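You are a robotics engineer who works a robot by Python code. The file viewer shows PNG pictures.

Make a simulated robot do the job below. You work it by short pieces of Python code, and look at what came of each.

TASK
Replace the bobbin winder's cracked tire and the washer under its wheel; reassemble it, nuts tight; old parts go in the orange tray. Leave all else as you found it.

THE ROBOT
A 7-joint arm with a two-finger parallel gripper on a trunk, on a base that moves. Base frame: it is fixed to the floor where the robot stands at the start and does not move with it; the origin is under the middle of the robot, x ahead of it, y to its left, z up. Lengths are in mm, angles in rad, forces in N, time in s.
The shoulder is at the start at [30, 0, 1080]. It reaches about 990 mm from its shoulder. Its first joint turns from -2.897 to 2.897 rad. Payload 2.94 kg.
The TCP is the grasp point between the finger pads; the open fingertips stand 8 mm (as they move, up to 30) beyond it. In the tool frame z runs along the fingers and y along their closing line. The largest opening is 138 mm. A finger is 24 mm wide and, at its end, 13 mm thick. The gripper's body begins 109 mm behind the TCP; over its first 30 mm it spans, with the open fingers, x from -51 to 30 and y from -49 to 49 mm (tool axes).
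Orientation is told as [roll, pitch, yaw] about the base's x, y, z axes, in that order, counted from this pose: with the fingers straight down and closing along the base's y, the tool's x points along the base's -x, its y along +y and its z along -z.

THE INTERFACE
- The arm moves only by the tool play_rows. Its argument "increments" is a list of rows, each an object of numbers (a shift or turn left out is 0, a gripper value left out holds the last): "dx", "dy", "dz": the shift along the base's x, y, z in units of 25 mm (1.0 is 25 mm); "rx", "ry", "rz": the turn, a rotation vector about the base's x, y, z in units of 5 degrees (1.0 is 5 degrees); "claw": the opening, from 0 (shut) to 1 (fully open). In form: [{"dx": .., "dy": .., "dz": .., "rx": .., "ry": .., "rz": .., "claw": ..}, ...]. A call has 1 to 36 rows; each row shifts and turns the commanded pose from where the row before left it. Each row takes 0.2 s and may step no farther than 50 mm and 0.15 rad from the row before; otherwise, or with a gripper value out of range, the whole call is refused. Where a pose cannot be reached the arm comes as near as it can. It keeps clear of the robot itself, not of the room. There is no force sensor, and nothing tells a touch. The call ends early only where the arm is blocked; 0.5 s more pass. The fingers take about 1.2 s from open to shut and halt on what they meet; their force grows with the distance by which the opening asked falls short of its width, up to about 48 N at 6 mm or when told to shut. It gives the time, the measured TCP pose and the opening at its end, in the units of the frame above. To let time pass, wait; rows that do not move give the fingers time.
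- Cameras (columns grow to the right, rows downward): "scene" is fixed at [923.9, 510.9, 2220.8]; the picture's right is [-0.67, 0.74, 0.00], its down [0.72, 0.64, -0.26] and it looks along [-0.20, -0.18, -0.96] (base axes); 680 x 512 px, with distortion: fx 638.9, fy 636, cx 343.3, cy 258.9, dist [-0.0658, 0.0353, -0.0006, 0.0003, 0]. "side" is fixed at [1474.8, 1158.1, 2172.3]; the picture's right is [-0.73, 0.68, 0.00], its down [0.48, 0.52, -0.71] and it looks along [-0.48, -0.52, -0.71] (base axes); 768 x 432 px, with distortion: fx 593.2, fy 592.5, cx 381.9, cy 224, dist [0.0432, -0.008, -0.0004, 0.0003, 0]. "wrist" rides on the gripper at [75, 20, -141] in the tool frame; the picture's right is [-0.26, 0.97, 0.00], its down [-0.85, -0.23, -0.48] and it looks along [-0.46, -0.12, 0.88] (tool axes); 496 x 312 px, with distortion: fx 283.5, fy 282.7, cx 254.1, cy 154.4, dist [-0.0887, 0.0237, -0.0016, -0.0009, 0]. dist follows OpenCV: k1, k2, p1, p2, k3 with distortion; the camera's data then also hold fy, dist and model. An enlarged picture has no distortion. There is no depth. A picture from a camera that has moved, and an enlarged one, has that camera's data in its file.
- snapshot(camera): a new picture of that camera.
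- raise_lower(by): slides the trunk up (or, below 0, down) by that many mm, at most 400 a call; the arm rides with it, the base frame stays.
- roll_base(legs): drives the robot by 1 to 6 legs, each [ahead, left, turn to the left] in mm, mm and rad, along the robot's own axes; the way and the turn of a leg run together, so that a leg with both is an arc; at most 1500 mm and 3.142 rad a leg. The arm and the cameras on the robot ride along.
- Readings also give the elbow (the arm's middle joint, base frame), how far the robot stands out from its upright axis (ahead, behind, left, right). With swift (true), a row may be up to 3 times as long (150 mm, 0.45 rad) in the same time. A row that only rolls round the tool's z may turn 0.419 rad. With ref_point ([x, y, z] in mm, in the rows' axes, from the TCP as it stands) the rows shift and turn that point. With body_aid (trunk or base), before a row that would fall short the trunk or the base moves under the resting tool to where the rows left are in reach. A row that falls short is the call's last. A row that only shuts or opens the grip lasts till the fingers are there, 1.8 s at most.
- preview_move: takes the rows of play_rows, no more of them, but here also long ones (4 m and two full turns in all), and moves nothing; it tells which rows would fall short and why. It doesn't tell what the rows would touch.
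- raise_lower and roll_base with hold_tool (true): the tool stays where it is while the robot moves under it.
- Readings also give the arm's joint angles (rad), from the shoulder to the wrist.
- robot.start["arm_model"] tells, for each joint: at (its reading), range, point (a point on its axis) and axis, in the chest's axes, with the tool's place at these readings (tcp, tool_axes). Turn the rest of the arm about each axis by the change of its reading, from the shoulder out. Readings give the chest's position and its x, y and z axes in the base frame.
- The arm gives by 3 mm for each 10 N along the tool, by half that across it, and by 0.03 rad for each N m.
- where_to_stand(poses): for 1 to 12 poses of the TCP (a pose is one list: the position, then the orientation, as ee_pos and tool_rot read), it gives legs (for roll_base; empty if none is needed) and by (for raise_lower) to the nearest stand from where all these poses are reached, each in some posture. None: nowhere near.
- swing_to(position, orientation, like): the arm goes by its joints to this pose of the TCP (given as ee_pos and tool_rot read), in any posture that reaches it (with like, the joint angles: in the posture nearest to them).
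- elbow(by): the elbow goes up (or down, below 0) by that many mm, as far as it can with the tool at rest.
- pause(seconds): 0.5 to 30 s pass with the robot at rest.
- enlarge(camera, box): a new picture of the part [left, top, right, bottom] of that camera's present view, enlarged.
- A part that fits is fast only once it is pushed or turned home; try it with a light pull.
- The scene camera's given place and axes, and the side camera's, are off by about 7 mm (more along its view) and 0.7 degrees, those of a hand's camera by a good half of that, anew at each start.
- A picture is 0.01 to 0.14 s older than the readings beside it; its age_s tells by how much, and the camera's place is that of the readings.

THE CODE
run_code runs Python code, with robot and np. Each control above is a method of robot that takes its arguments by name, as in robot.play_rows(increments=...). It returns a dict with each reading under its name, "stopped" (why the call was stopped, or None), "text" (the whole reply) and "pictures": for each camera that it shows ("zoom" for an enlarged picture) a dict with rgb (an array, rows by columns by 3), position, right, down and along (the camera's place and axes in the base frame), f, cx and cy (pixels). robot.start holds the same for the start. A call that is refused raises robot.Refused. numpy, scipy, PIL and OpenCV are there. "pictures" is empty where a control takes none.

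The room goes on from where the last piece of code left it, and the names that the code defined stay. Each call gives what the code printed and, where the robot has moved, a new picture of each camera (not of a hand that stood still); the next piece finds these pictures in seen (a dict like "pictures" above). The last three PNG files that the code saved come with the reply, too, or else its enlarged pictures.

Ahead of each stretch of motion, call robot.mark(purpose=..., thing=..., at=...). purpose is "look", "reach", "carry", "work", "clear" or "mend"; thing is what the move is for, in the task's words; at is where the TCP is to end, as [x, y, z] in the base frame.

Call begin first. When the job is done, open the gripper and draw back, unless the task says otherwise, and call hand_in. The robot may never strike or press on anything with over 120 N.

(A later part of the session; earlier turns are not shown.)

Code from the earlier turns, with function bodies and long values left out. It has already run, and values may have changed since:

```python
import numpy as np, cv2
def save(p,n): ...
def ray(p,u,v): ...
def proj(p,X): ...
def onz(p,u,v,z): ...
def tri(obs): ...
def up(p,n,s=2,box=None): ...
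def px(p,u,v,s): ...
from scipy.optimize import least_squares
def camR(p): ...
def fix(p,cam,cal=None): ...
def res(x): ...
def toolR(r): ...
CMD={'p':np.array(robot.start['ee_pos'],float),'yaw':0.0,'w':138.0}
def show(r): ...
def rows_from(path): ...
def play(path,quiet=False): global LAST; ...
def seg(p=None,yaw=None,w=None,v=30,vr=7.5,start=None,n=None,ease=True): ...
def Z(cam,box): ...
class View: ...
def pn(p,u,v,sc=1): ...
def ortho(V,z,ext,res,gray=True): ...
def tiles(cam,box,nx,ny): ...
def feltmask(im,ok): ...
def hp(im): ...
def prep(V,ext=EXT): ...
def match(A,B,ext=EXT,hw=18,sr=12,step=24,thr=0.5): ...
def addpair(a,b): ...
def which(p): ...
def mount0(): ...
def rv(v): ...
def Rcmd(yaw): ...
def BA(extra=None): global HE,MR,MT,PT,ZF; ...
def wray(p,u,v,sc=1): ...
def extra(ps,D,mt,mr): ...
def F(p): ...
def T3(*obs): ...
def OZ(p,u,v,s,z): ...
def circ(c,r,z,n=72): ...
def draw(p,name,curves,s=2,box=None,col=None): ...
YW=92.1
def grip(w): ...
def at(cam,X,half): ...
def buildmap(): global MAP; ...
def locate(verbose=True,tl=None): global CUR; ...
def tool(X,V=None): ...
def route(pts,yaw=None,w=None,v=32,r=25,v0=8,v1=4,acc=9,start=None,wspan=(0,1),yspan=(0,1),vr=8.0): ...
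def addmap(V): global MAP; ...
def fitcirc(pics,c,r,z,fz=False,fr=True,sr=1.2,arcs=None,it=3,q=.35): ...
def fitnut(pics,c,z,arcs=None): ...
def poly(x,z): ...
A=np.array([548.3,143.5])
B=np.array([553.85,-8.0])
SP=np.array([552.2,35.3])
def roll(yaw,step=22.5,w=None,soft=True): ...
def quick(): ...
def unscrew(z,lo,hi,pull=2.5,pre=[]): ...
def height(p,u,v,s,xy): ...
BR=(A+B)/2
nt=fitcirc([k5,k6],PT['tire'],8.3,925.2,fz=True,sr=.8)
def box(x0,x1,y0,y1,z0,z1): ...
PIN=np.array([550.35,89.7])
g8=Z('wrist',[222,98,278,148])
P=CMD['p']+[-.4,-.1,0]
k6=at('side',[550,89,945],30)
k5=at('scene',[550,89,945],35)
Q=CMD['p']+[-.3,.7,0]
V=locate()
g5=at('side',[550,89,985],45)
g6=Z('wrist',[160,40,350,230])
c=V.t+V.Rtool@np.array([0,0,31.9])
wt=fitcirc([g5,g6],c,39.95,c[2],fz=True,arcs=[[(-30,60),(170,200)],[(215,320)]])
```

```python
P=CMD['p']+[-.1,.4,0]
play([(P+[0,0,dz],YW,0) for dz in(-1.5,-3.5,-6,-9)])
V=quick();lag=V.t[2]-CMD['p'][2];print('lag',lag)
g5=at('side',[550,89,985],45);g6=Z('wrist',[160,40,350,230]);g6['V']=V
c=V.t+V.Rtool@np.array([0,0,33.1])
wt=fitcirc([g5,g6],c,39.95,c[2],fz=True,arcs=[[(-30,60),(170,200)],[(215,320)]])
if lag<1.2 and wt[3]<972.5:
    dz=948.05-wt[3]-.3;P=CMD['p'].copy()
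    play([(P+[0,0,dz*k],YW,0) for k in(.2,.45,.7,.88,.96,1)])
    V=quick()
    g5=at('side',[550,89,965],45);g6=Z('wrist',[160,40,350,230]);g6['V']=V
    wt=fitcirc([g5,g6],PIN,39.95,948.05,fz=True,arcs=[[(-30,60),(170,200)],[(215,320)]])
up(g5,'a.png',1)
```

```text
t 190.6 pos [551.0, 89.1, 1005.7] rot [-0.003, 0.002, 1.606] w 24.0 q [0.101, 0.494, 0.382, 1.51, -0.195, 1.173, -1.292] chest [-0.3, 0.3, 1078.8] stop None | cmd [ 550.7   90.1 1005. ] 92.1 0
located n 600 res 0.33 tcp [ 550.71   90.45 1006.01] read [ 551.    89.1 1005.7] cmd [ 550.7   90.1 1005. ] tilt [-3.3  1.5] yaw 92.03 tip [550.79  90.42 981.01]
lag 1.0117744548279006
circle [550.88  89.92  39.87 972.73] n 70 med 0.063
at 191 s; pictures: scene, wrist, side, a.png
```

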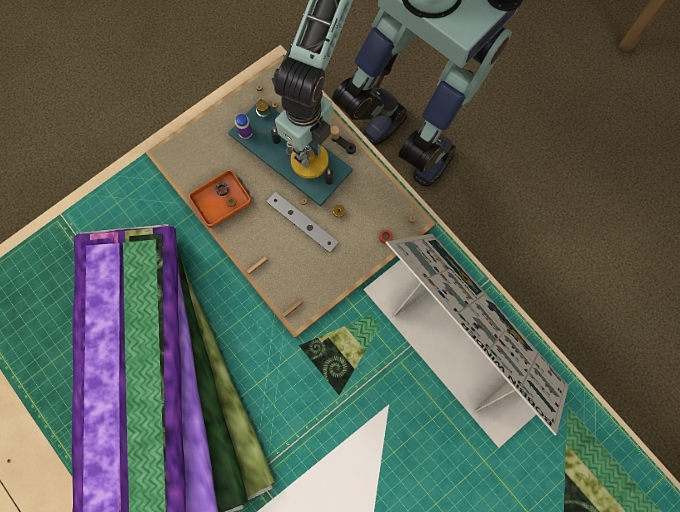

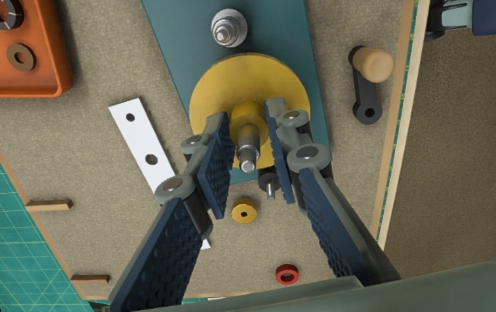

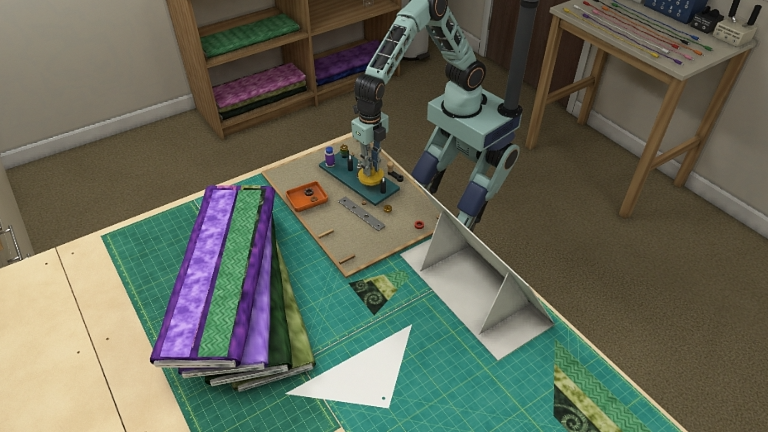

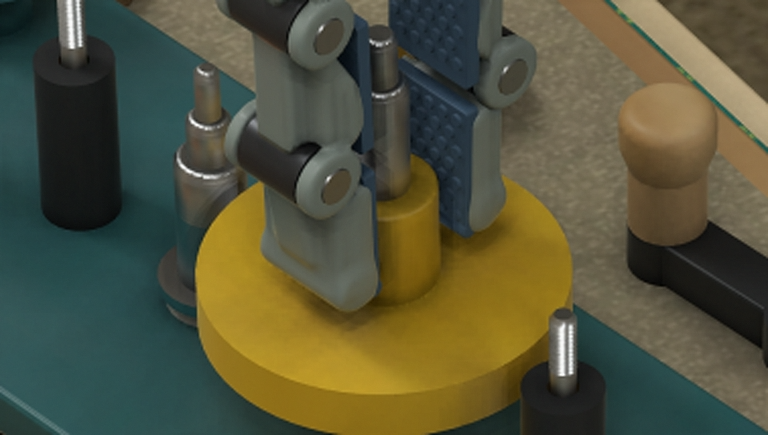

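```python
P=CMD['p']+[-.3,-.1,0];dz=-25.3
play([(P+[0,0,dz*k],YW,0) for k in(.15,.4,.66,.86,.96,1)])
V=quick()
g5=at('side',[550,89,965],45);g6=Z('wrist',[160,40,350,230]);g6['V']=V
wt=fitcirc([g5,g6],PIN,39.95,948.05,fz=True,arcs=[[(-30,60),(170,200)],[(215,320)]])
up(g5,'a.png',1)
```

```text
t 191.9 pos [550.4, 90.3, 981.2] rot [-0.005, 0.001, 1.606] w 24.0 q [0.098, 0.518, 0.375, 1.548, -0.206, 1.112, -1.283] chest [-0.4, 0.4, 1078.9] stop None | cmd [550.4  90.  979.7] 92.1 0
located n 514 res 0.32 tcp [550.49  90.14 981.2 ] read [550.4  90.3 981.2] cmd [550.4  90.  979.7] tilt [-3.7  1.3] yaw 92.03 tip [550.59  90.11 956.2 ]
circle [550.63  89.62  39.87 947.81] n 72 med 0.038
at 192 s; pictures: scene, wrist, side, a.png
```

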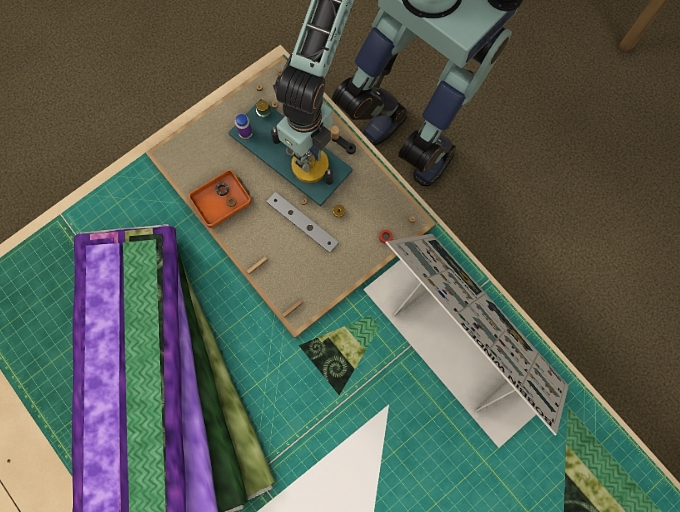

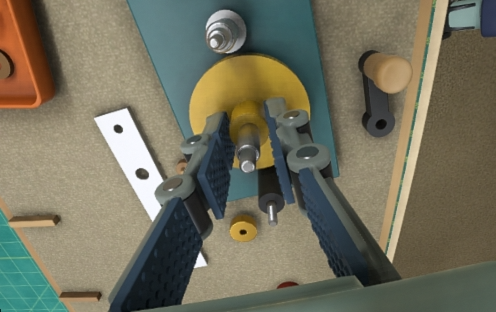

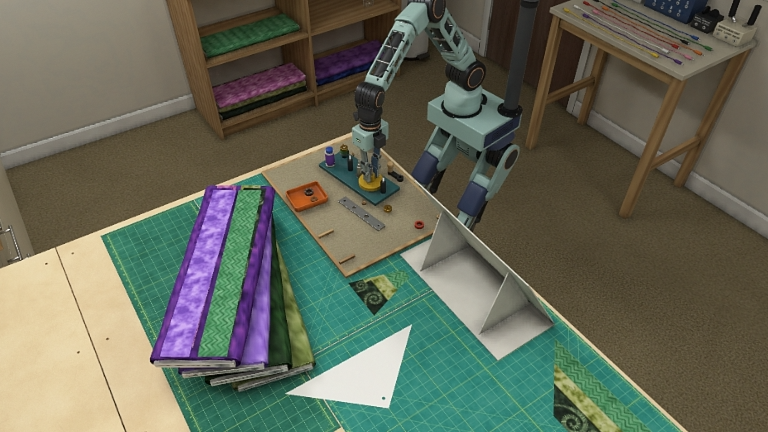

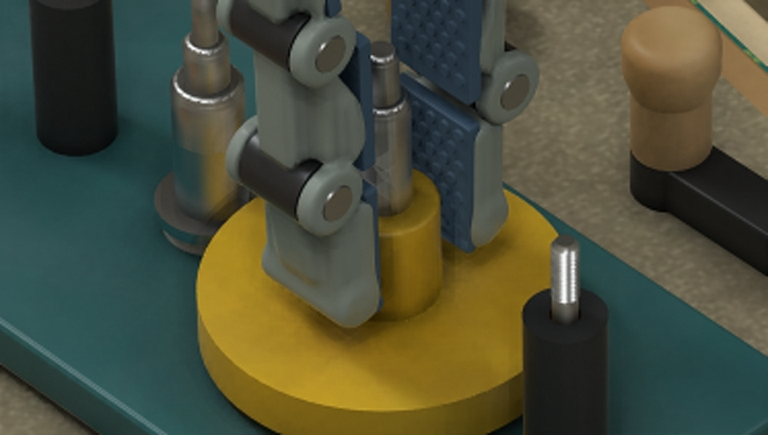

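```python
robot.mark(purpose='clear',thing='wheel',at=[550.4,90,1040])
grip(38)
robot.mark(purpose='reach',thing='new tire',at=[560.3,308.7,942.3])
P=CMD['p'].copy()
path=route([[P[0],P[1],1050],[560.8,300,1045],[560.8,308.8,975],[560.8,308.8,945]],w=40,r=[22,45,12],v1=3)
print(robot.preview_move(increments=rows_from(path))['text'])
play(path)
V=locate()
g6=Z('wrist',[200,85,310,165]);g6['V']=V;up(g6,'b.png',1)
g5=at('side',[560,315,1000],110);up(g5,'a.png',1)
k6=at('scene',[560,335,1060],80);up(k6,'c.png',1)
x=fitcirc([g6],nt,8.5,925.15,sr=1);print(tool([x[0],x[1],x[3]]))
```

```text
t 192.7 pos [550.4, 90.2, 981.3] rot [-0.005, 0.001, 1.606] w 38.4 q [0.099, 0.517, 0.375, 1.548, -0.206, 1.112, -1.283] chest [-0.5, 0.3, 1078.8] stop None | cmd [550.4  90.  979.7] 92.1 38
every row is in reach
t 196.1 pos [562.4, 307.4, 946.2] rot [0.002, -0.002, 1.606] w 39.1 q [-0.312, 0.803, 0.386, 1.169, -0.288, 1.22, -0.918] chest [-0.6, 0.2, 1078.8] stop None | cmd [560.8 308.8 945. ] 92.1 40.0
located n 230 res 0.19 tcp [561.19 307.68 946.28] read [562.4 307.4 946.2] cmd [560.8 308.8 945. ] tilt [ 0.6 -1.4] yaw 91.96 tip [561.17 307.71 921.28]
circle [560.04 315.25   8.51 925.15] n 120 med 0.03
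[-7.58  0.88 21.14]
at 196 s; pictures: scene, wrist, side, b.png, a.png, c.png
```

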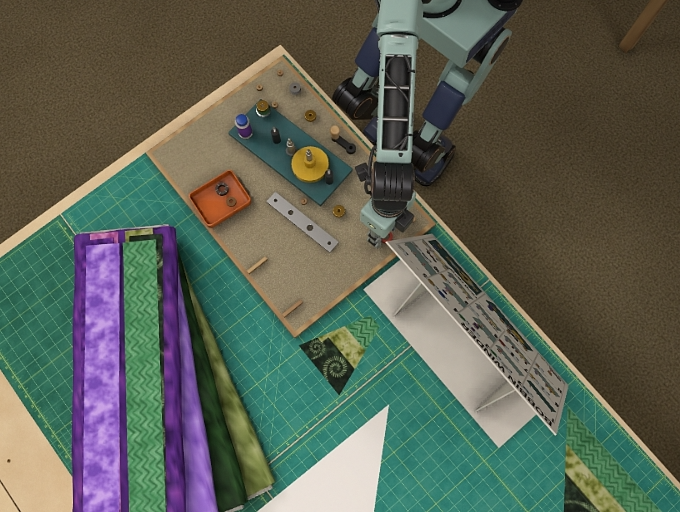

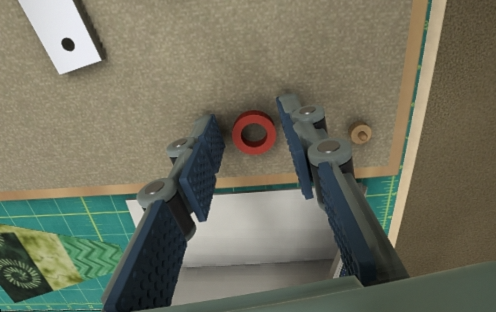

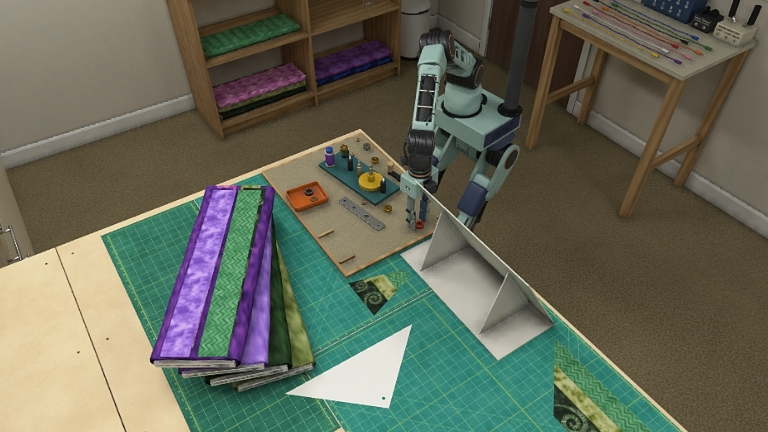

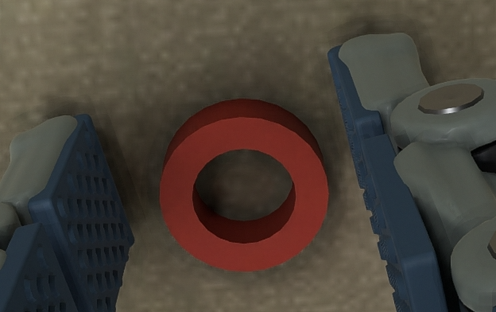

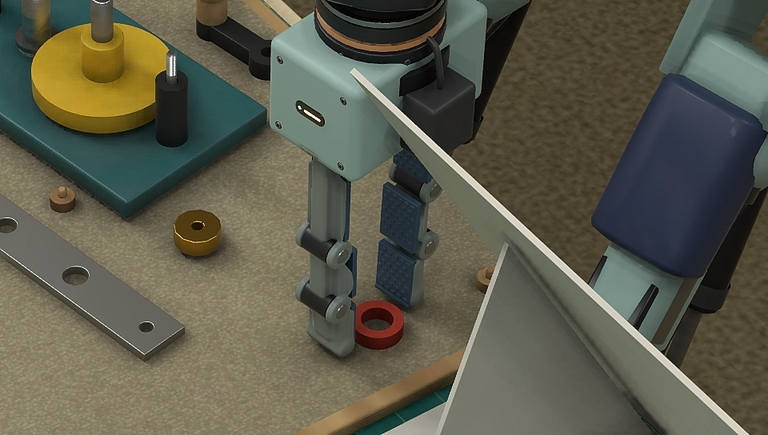

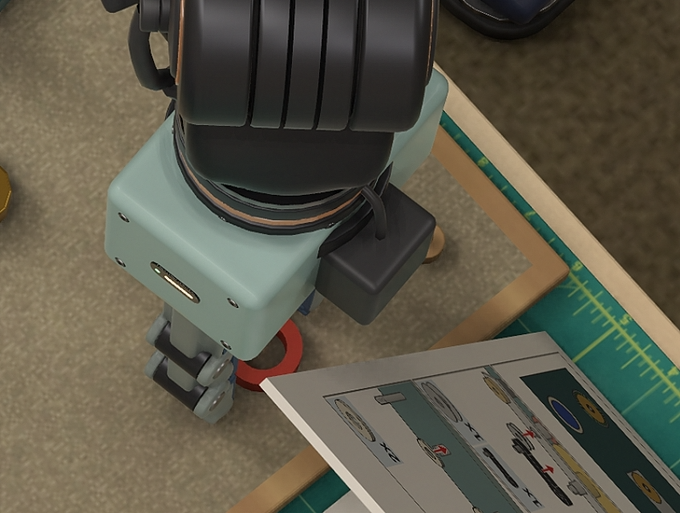

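```python
play([(CMD['p']+[-.8,1.6,-3.5],YW,38)],quiet=True)
grip(0)
V=quick()
g6=Z('wrist',[200,85,310,165]);g6['V']=V
x=fitcirc([g6],nt,8.5,925.15,sr=1.3);TIN=tool([x[0],x[1],x[3]]);print(TIN)
off=Rcmd(YW)@TIN;t0=np.array([SP[0]+.4-off[0],SP[1]-.1-off[1]]);print(t0)
robot.mark(purpose='carry',thing='new tire',at=[t0[0],t0[1],965])
P=CMD['p'].copy()
play(route([[P[0],P[1],960],[P[0]-2,285,1052],[t0[0],t0[1],1052],[t0[0],t0[1],1002]],r=[8,50,18],v0=4,v1=4))
V=locate()
g5=at('side',[SP[0],SP[1],975],30);up(g5,'a.png',2)
g6=Z('wrist',[200,75,310,175]);g6['V']=V;up(g6,'b.png',2)
c=V.t+V.Rtool@TIN;print(c)
x=fitcirc([g5,g6],c,14,c[2],fz=True,arcs=[[(70,200)],[(30,150),(220,320)]]);print(tool([x[0],x[1],x[3]]))
```

```text
t 197.7 pos [561.7, 310.6, 942.2] rot [0.002, -0.002, 1.606] w 27.9 q [-0.316, 0.806, 0.384, 1.176, -0.29, 1.211, -0.911] chest [-0.5, 0.3, 1078.8] stop None | cmd [560.  310.4 941.5] 92.1 0
located n 238 res 0.25 tcp [559.64 309.88 942.39] read [561.7 310.6 942.2] cmd [560.  310.4 941.5] tilt [ 0.1 -3. ] yaw 91.96 tip [559.63 309.96 917.39]
circle [559.39 315.3    8.51 925.15] n 120 med 0.033
[-5.37  0.06 17.26]
[552.85673642  29.83580515]
t 201.4 pos [553.6, 29.1, 1001.9] rot [0.0, 0.005, 1.607] w 27.9 q [0.194, 0.482, 0.349, 1.532, -0.18, 1.159, -1.414] chest [-0.4, 0.3, 1078.8] stop None | cmd [ 552.86   29.84 1002.  ] 92.1 0.0
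located n 384 res 0.26 tcp [ 552.64   29.9  1002.42] read [ 553.6   29.1 1001.9] cmd [ 552.86   29.84 1002.  ] tilt [-0.3  5.6] yaw 92.0 tip [552.65  29.76 977.42]
[552.40011411  35.16332134 985.12672052]
circle [552.46  35.17  13.86 984.97] n 98 med 0.037
[-5.37  0.   17.41]
at 201 s; pictures: scene, wrist, side, a.png, b.png
```

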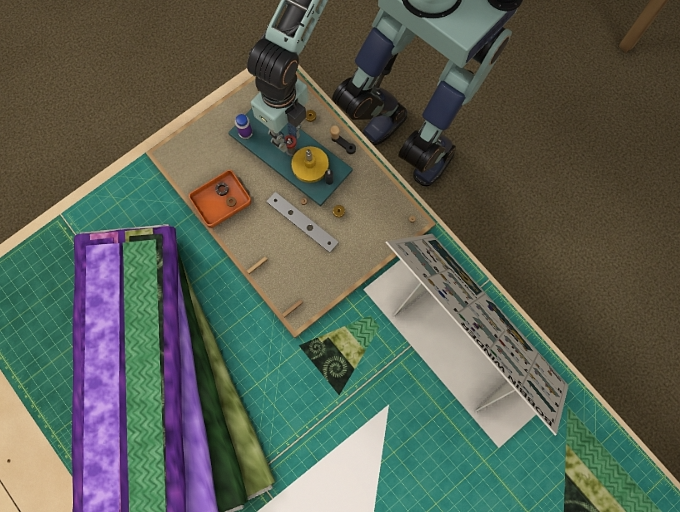

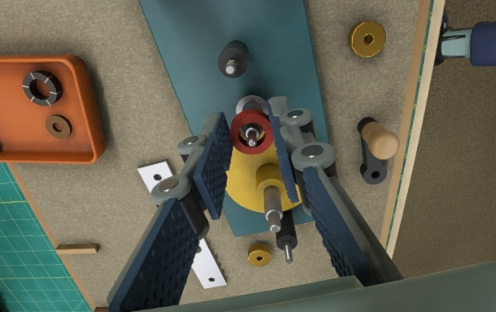

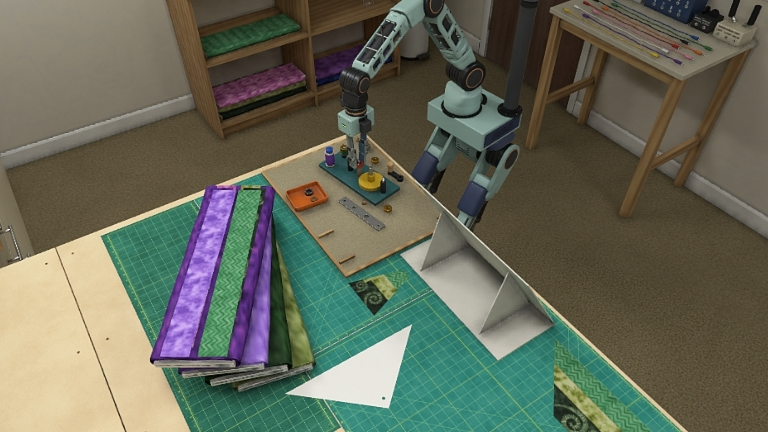

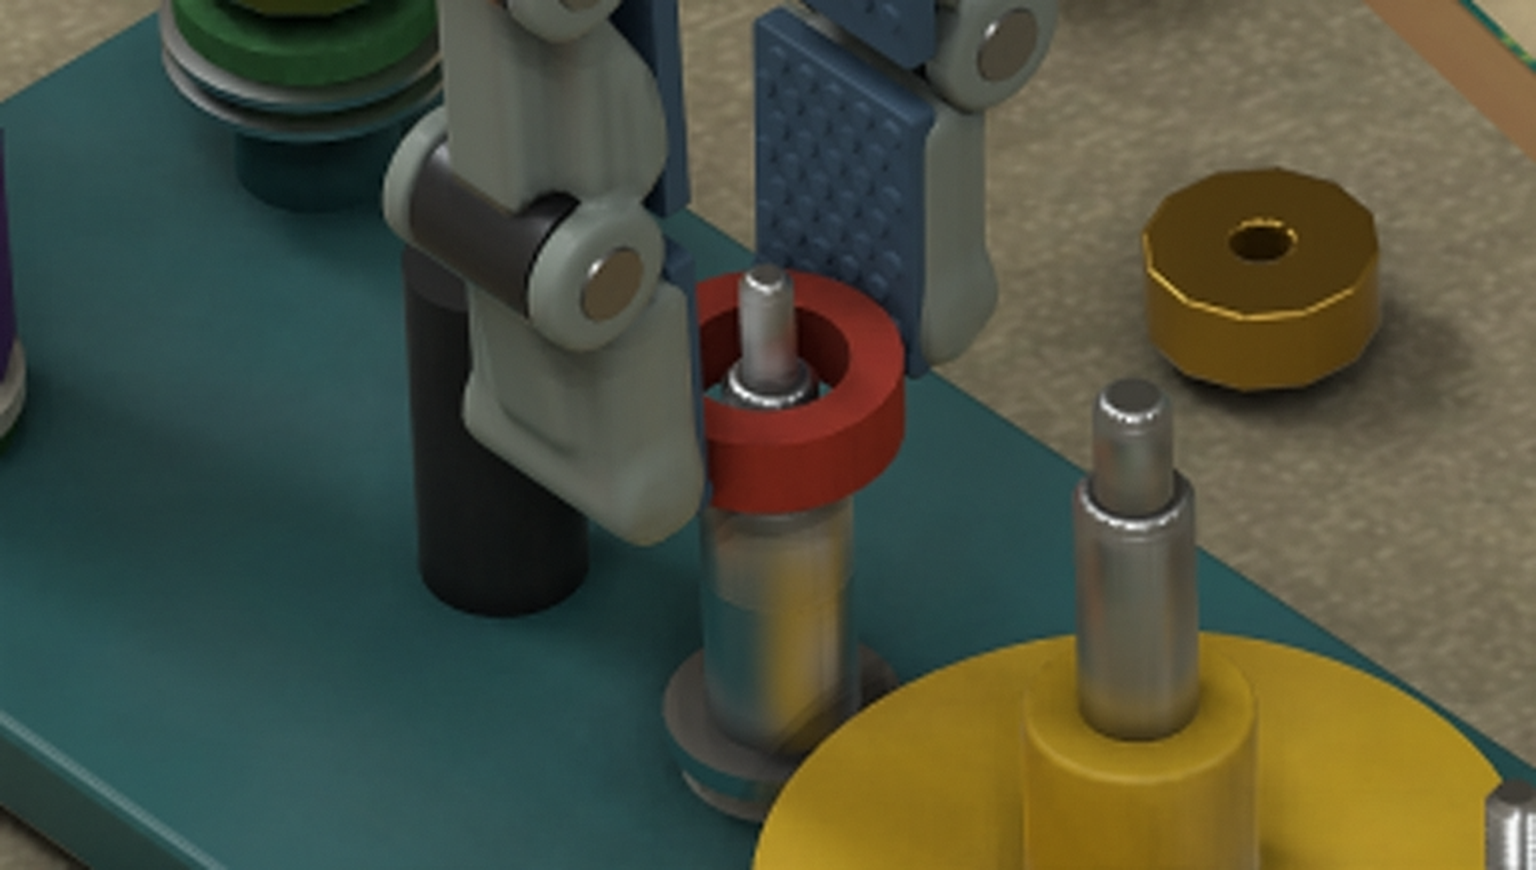

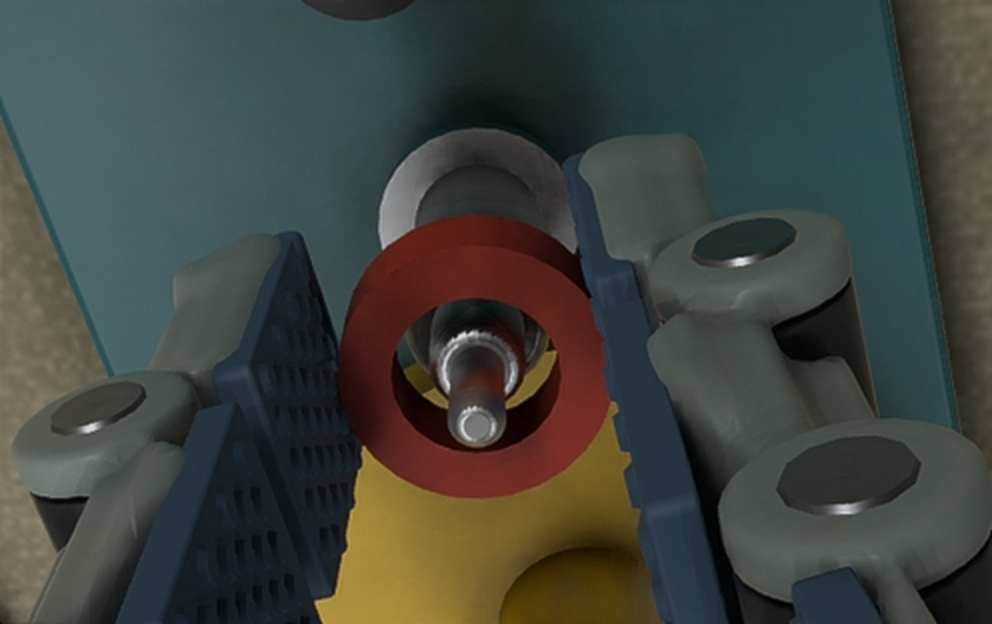

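```python
P=CMD['p']+[-.1,0,0]
play([(P+[0,0,dz],YW,0) for dz in(-2.5,-5,-8,-13,-19,-24,-26)])
V=quick()
g5=at('side',[SP[0],SP[1],955],30);up(g5,'a.png',1)
g6=Z('wrist',[200,75,310,175]);g6['V']=V;up(g6,'b.png',1)
c=V.t+V.Rtool@TIN;print(c)
x=fitcirc([g5,g6],c,14,c[2],fz=True,arcs=[[(70,200)],[(30,60),(120,150),(220,320)]]);print(tool([x[0],x[1],x[3]]))
k5=at('scene',[550,89,945],60)
w_=fitcirc([k5,g6],PIN,39.9,947.9,arcs=[[(-30,200)],[(225,255),(290,310)]]);print('gap',np.linalg.norm(w_[:2]-x[:2])-w_[2]-x[2])
```

```text
t 203.1 pos [553.0, 29.7, 976.6] rot [0.0, 0.005, 1.607] w 27.9 q [0.19, 0.508, 0.344, 1.569, -0.19, 1.098, -1.405] chest [-0.5, 0.3, 1078.8] stop None | cmd [552.76  29.84 976.  ] 92.1 0
located n 331 res 0.3 tcp [552.61  29.97 977.7 ] read [553.   29.7 976.6] cmd [552.76  29.84 976.  ] tilt [-1.3  5.7] yaw 92.01 tip [552.65  29.83 952.7 ]
[552.39050045  35.23495539 960.41191864]
circle [552.48  35.25  13.88 960.28] n 78 med 0.053
[-5.39 -0.03 17.39]
circle [550.7   89.42  39.86 947.9 ] n 82 med 0.034
gap 0.4550570993826035
at 203 s; pictures: scene, wrist, side, a.png, b.png
```

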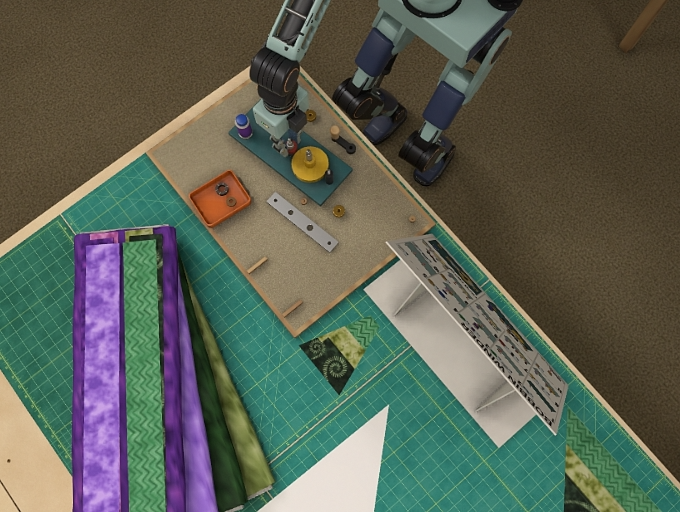

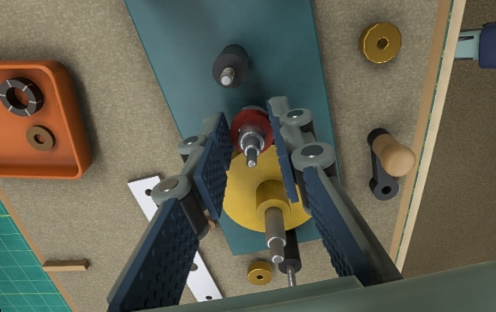

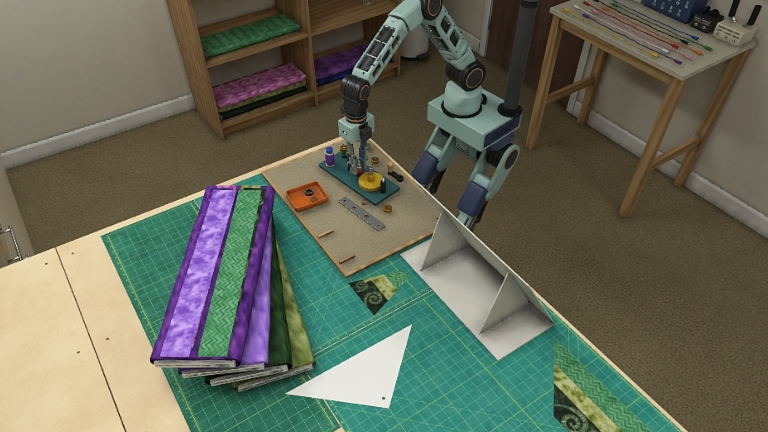

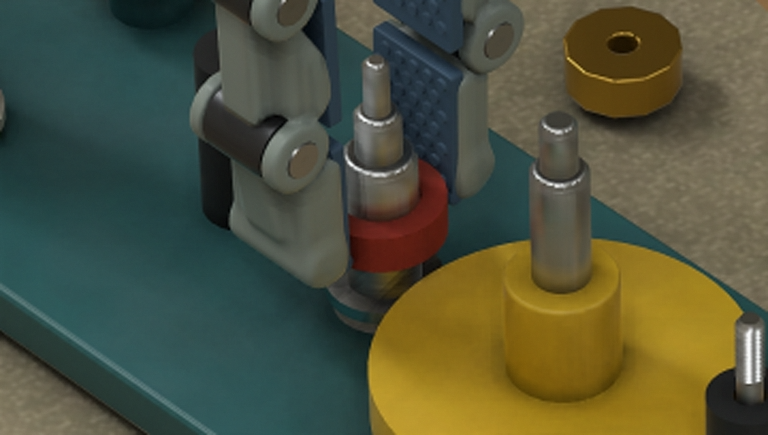

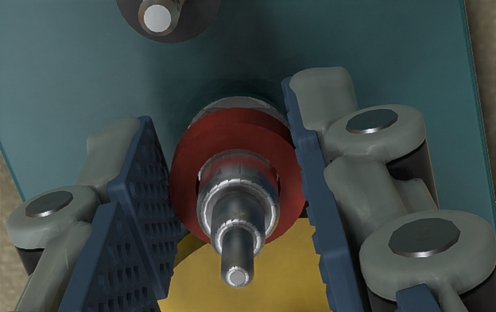

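```python
robot.mark(purpose='work',thing='new tire',at=[552.7,29.6,965])
P=CMD['p']+[-.05,-.2,0]
play([(P+[0,0,dz],YW,0) for dz in(-2,-4,-7,-10,-12.5,-14.5)])
V=quick()
g5=at('side',[SP[0],SP[1],955],30);up(g5,'a.png',2)
g6=Z('wrist',[200,75,310,175]);g6['V']=V;up(g6,'b.png',1)
c=V.t+V.Rtool@TIN;print(c)
x=fitcirc([g5,g6],c,14,c[2],fz=True,arcs=[[(100,200)],[(220,320)]]);print(tool([x[0],x[1],x[3]]))
```

```text
t 204.5 pos [552.6, 30.0, 965.0] rot [-0.002, 0.005, 1.607] w 27.9 q [0.188, 0.522, 0.34, 1.585, -0.197, 1.066, -1.4] chest [-0.9, 0.3, 1078.9] stop None | cmd [552.71  29.64 961.5 ] 92.1 0
located n 304 res 0.32 tcp [552.7   30.2  965.18] read [552.6  30.  965. ] cmd [552.71  29.64 961.5 ] tilt [-2.8  5. ] yaw 92.02 tip [552.78  30.08 940.18]
[552.5036867   35.48358027 947.88943676]
circle [552.62  35.49  13.89 947.73] n 60 med 0.067
[-5.37 -0.05 17.42]
at 205 s; pictures: scene, wrist, side, a.png, b.png
```

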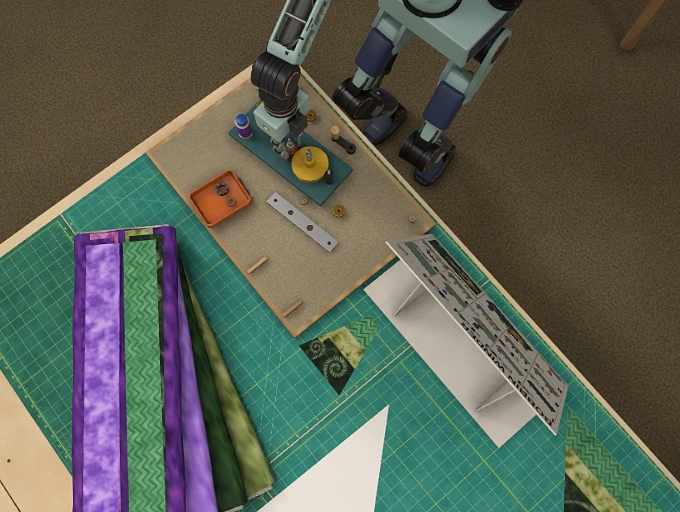

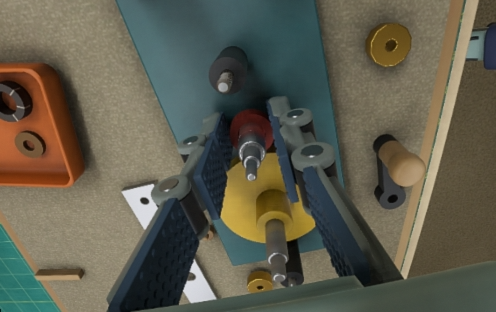

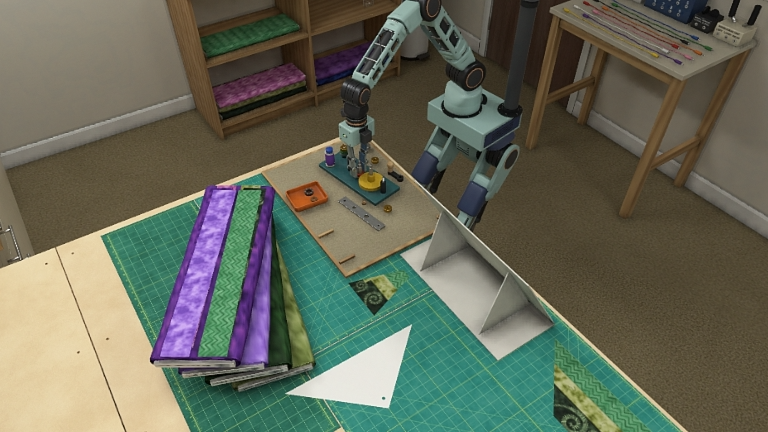

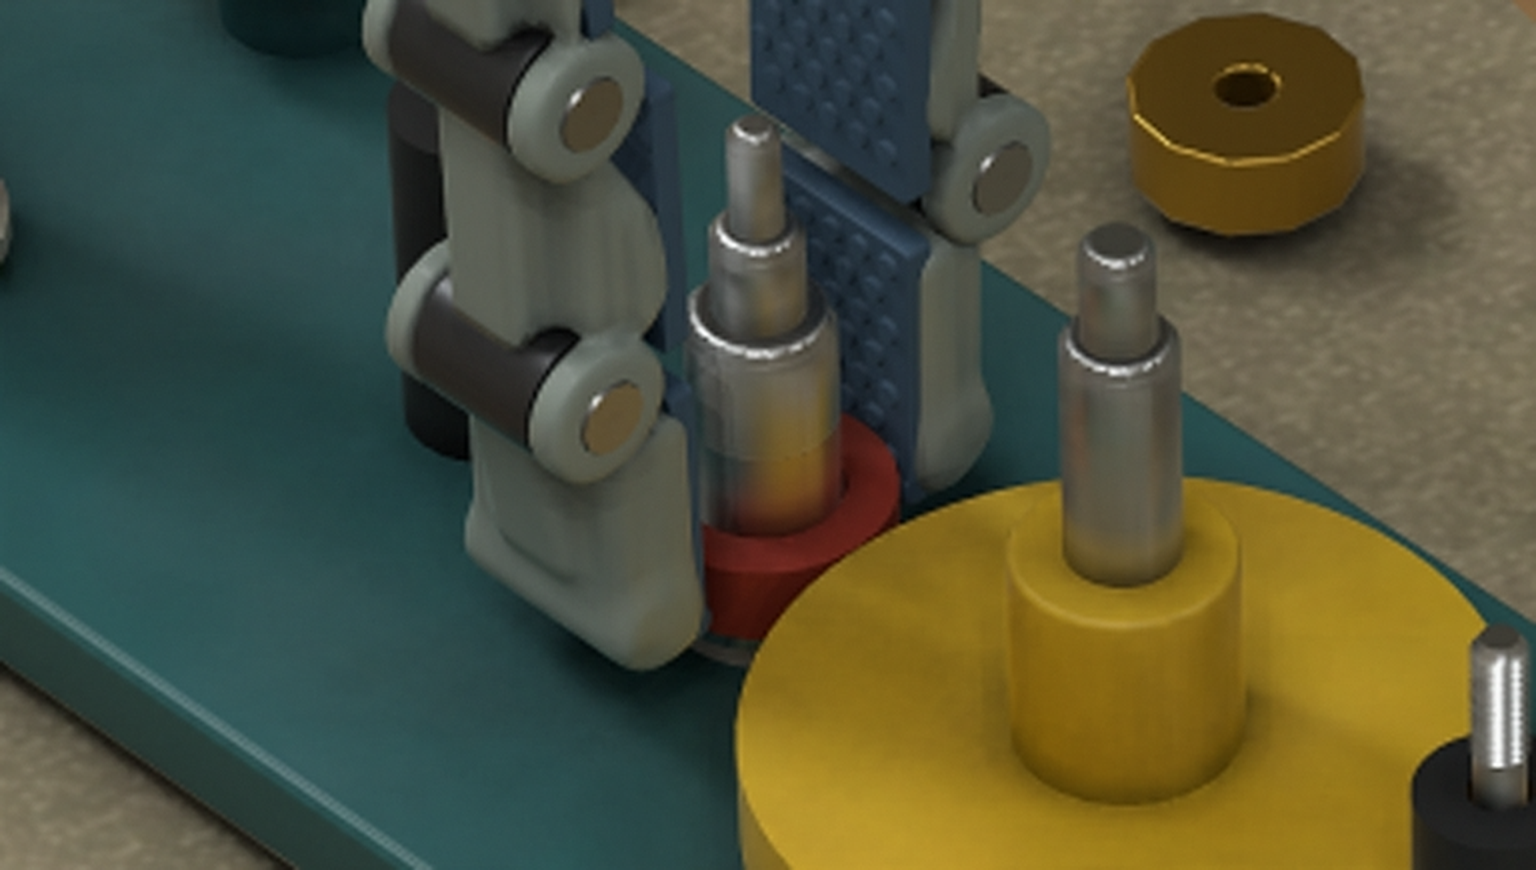

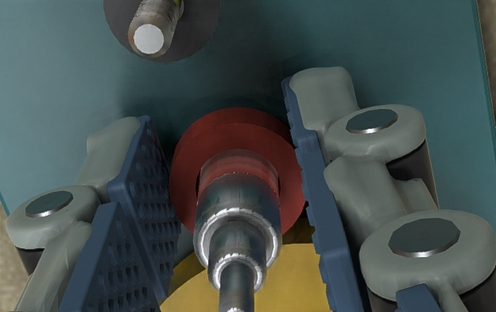

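```python
k5=at('scene',[654,160,922],80);k6=at('side',[654,160,922],65)
d=np.array([np.cos(np.radians(92.07)),np.sin(np.radians(92.07))]);c=np.array([653.6,160.1])
hs=[fitcirc([k5,k6],c+d*s,r_,922.3,sr=1.0) for s,r_ in((75.8,4),(21.8,7),(-32.5,6),(-75.8,4))]
BC=(hs[0][:2]+hs[3][:2])/2;dd=hs[0][:2]-hs[3][:2];by=np.degrees(np.arctan2(dd[1],dd[0]));print(BC,by,np.linalg.norm(dd),[(h[:2]-BC)@dd/np.linalg.norm(dd) for h in hs])
robot.mark(purpose='clear',thing='new tire',at=[552.7,29.6,1030])
Q=CMD['p']+[0,0,3]
play([(Q,YW,0),(Q,YW,40)])
robot.mark(purpose='reach',thing='bridge',at=[BC[0],BC[1],942.3])
play(route([[Q[0],Q[1],1052],[BC[0]+.4,BC[1]+.2,1050],[BC[0]+.4,BC[1]+.2,944]],w=44,r=[22,55],v1=3,wspan=(.4,.7)))
V=locate()
g5=at('side',[654,160,925],40);up(g5,'a.png',1)
```

```text
circle [651.01 235.7    3.76 922.3 ] n 240 med 0.061
circle [652.99 181.91   7.05 922.3 ] n 228 med 0.089
circle [655.01 127.6    5.89 922.3 ] n 230 med 0.082
circle [656.58  84.29   3.79 922.3 ] n 237 med 0.088
[653.79624963 159.99288214] 92.10775617440757 151.5128837282021 [np.float64(75.75644186410105), np.float64(21.930259706825122), np.float64(-32.41270006742171), np.float64(-75.75644186410105)]
t 205.3 pos [553.4, 28.9, 966.9] rot [0.001, 0.002, 1.606] w 39.8 q [0.192, 0.522, 0.342, 1.581, -0.192, 1.073, -1.405] chest [-0.5, 0.3, 1078.8] stop None | cmd [552.71  29.64 964.5 ] 92.1 40
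t 208.5 pos [654.0, 158.6, 943.9] rot [0.003, 0.002, 1.606] w 44.6 q [-0.098, 0.904, 0.33, 0.972, -0.269, 1.306, -1.225] chest [-0.5, 0.3, 1078.8] stop None | cmd [654.2  160.19 944.  ] 92.1 44.0
located n 431 res 0.17 tcp [653.62 159.8  944.06] read [654.  158.6 943.9] cmd [654.2  160.19 944.  ] tilt [3.3 1.7] yaw 91.97 tip [653.54 159.76 919.06]
at 209 s; pictures: scene, wrist, side, a.png
```

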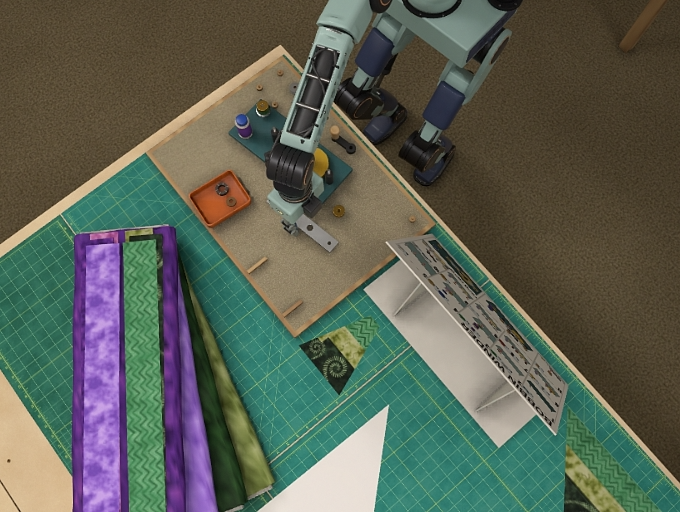

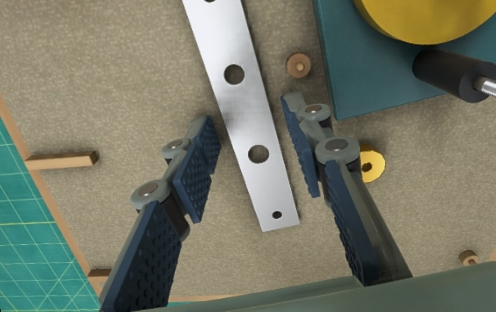

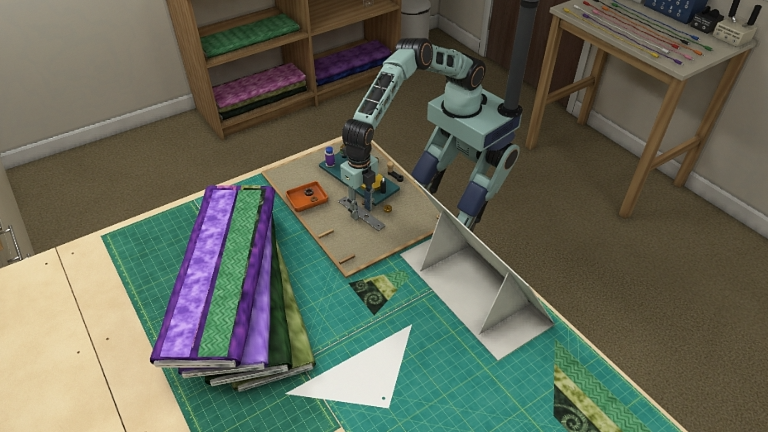

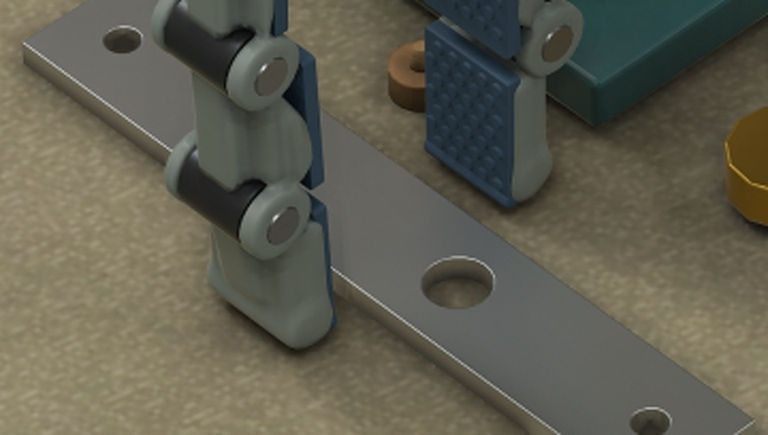

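```python
play([(CMD['p']+[.2,.2,-2.0],YW,42)],quiet=True)
grip(0)
robot.mark(purpose='carry',thing='bridge',at=[BR[0],BR[1],998.5])
P=CMD['p'].copy()
play(route([[P[0],P[1],1052],[BR[0]+.4,BR[1],1052],[BR[0]+.4,BR[1],1029]],r=[60,8],v=28,v0=3,v1=3))
V=locate()
g5=at('side',[BR[0],BR[1],1000],55);up(g5,'a.png',2)
g6=Z('wrist',[170,0,340,245]);g6['V']=V;up(g6,'b.png',2)
k5=at('scene',[BR[0],BR[1],1000],75);up(k5,'c.png',1)
c=V.t+V.Rtool@np.array([0,0,20]);d=-V.Rtool[:2,0]
hs=[fitcirc([g5,g6],c[:2]+d*75.76,3.8,c[2],fz=True,sr=1.0),fitcirc([g5,k5],c[:2]-d*75.76,3.8,c[2],fz=True,sr=1.0)]
print(A,B)
```

```text
t 210.0 pos [655.2, 161.1, 941.9] rot [0.003, 0.002, 1.606] w 30.1 q [-0.099, 0.909, 0.33, 0.967, -0.269, 1.307, -1.227] chest [-0.5, 0.3, 1078.8] stop None | cmd [654.4  160.39 942.  ] 92.1 0
t 212.9 pos [551.9, 67.4, 1029.3] rot [0.005, 0.002, 1.607] w 30.1 q [0.126, 0.468, 0.36, 1.475, -0.169, 1.234, -1.351] chest [-0.4, 0.3, 1078.8] stop None | cmd [ 551.48   67.75 1029.  ] 92.1 0.0
located n 617 res 0.23 tcp [ 550.63   68.09 1029.61] read [ 551.9   67.4 1029.3] cmd [ 551.48   67.75 1029.  ] tilt [4.3 1.7] yaw 91.95 tip [ 550.52   68.05 1004.61]
circle [ 548.01  143.      3.6  1008.53] n 206 med 0.11
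circle [ 553.91   -7.74    4.01 1009.51] n 184 med 0.148
[548.3 143.5] [553.85  -8.  ]
at 213 s; pictures: scene, wrist, side, a.png, b.png, c.png
```

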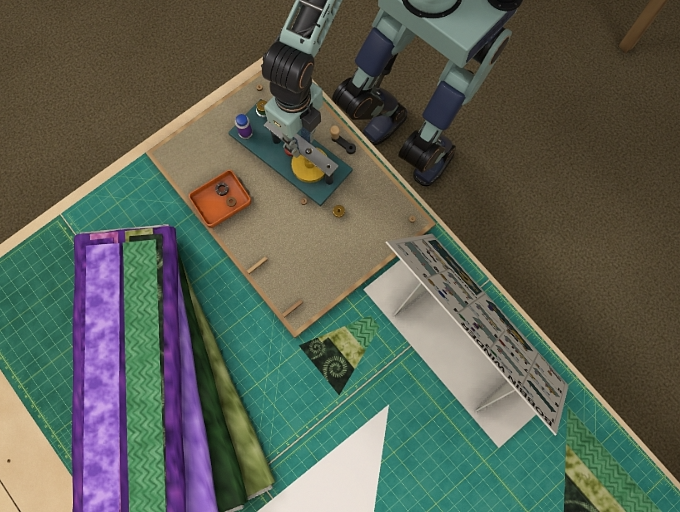

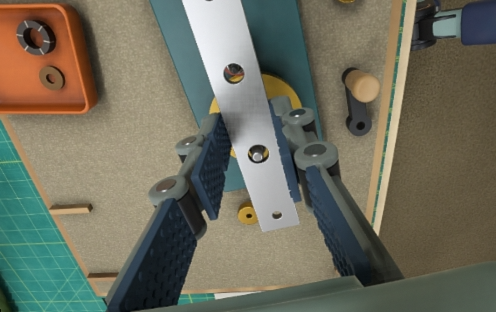

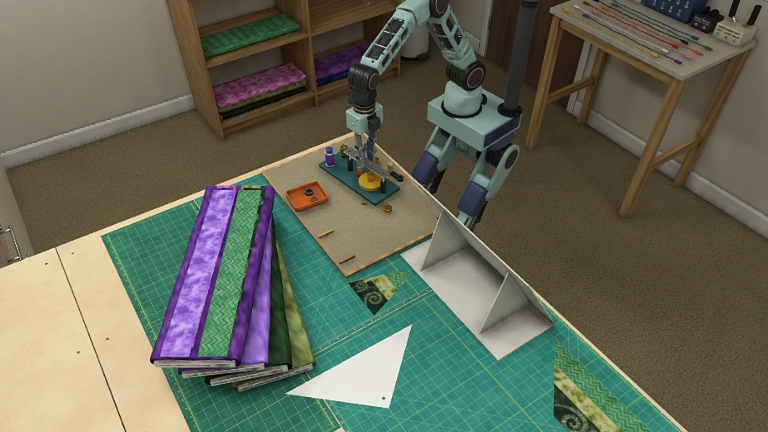

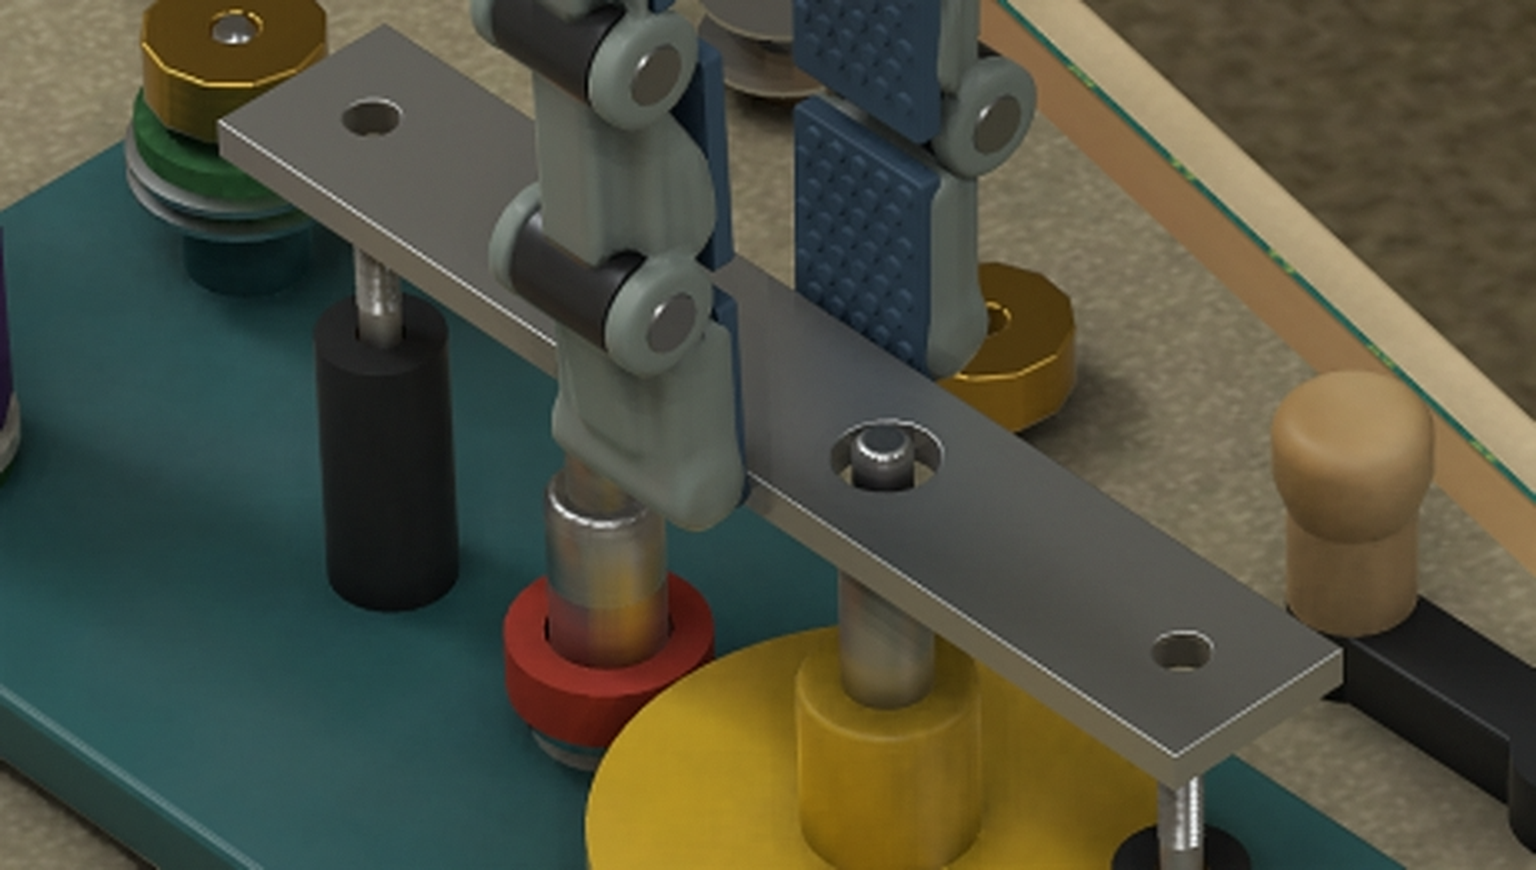

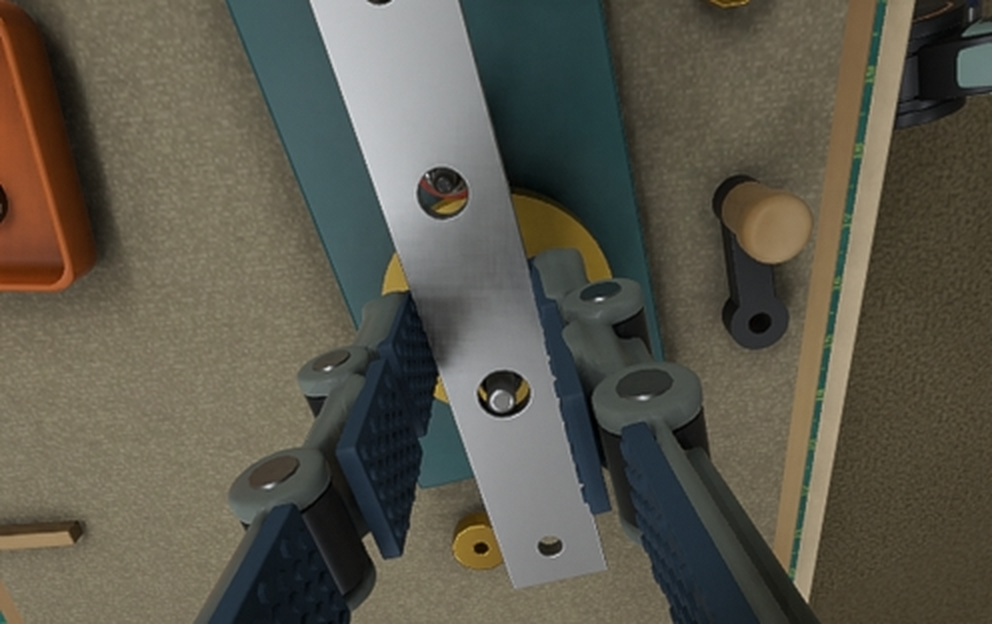

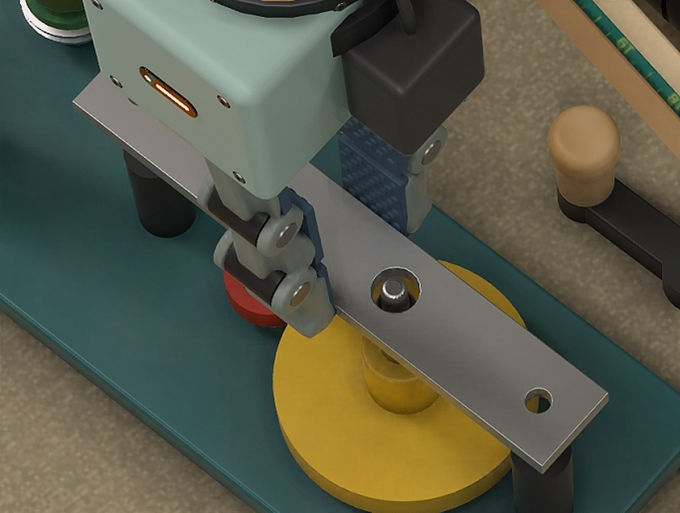

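```python
def fitbridge(obs,c,yaw,z):
    S={'A':75.76,'W':21.93,'S':-32.41,'B':-75.76}
    def pts(x):
        d=np.array([np.cos(x[3]),np.sin(x[3]),x[4]]);return {k:x[:3]+d*s for k,s in S.items()}
    def f(x):
        Pn=pts(x);r=[]
        for k,p,u,v,s in obs:
            o,d=ray(*px(F(p),u,v,s));r+=list(np.cross(Pn[k]-o,d))
        return np.array(r)
    s=least_squares(f,[c[0],c[1],z,np.radians(yaw),0]);Pn=pts(s.x)
    print('centre',s.x[:3].round(2),'yaw',np.degrees(s.x[3]).round(2),'slope mrad',(s.x[4]*1e3).round(1),'res',np.abs(s.fun).max().round(2),{k:v.round(2) for k,v in Pn.items()});return s.x
xb=fitbridge([('A',g5,1183,651,2),('A',k5,538.5,401,1),('A',g6,551,545,2),('W',g5,887,455,2),('W',k5,396,290,1),('W',g6,503,394,2),('S',g6,443,193,2),('B',g5,372,116,2)],BR,92,1009.5)
print('shaft',T3((g5,882,440,2),(k5,393,287,1),(g6,501,400,2)),'spindle',OZ(g6,445,182,2,995.8),'target',BR)
```

```text
centre [ 550.52   67.38 1008.63] yaw 92.09 slope mrad -2.3 res 0.22 {'A': array([ 547.75,  143.08, 1008.46]), 'W': array([ 549.72,   89.29, 1008.58]), 'S': array([ 551.7 ,   34.99, 1008.71]), 'B': array([ 553.29,   -8.33, 1008.81])}
shaft (array([ 550.57,   89.3 , 1011.74]), array([0.03, 0.02, 0.01])) spindle [551.83  34.97 995.8 ] target [551.075  67.75 ]
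at 213 s; pictures: none, as the robot has not moved
```

```python
P=CMD['p']+[.5,.35,0]
play([(P+[0,0,dz],YW,0) for dz in(-1.5,-3.5,-6,-8.5,-10.5,-12.5,-15.5)])
V=quick()
g5=at('side',[BR[0],BR[1],990],55);up(g5,'a.png',2)
g6=Z('wrist',[170,0,340,245]);g6['V']=V;up(g6,'b.png',1)
```

```text
t 214.6 pos [552.5, 67.9, 1013.3] rot [0.004, 0.002, 1.607] w 30.1 q [0.124, 0.483, 0.356, 1.497, -0.176, 1.197, -1.346] chest [-0.3, 0.3, 1078.8] stop None | cmd [ 551.98   68.1  1013.5 ] 92.1 0
located n 617 res 0.33 tcp [ 551.78   68.66 1014.07] read [ 552.5   67.9 1013.3] cmd [ 551.98   68.1  1013.5 ] tilt [3.3 2.1] yaw 91.95 tip [551.7   68.61 989.07]
at 215 s; pictures: scene, wrist, side, a.png, b.png
```

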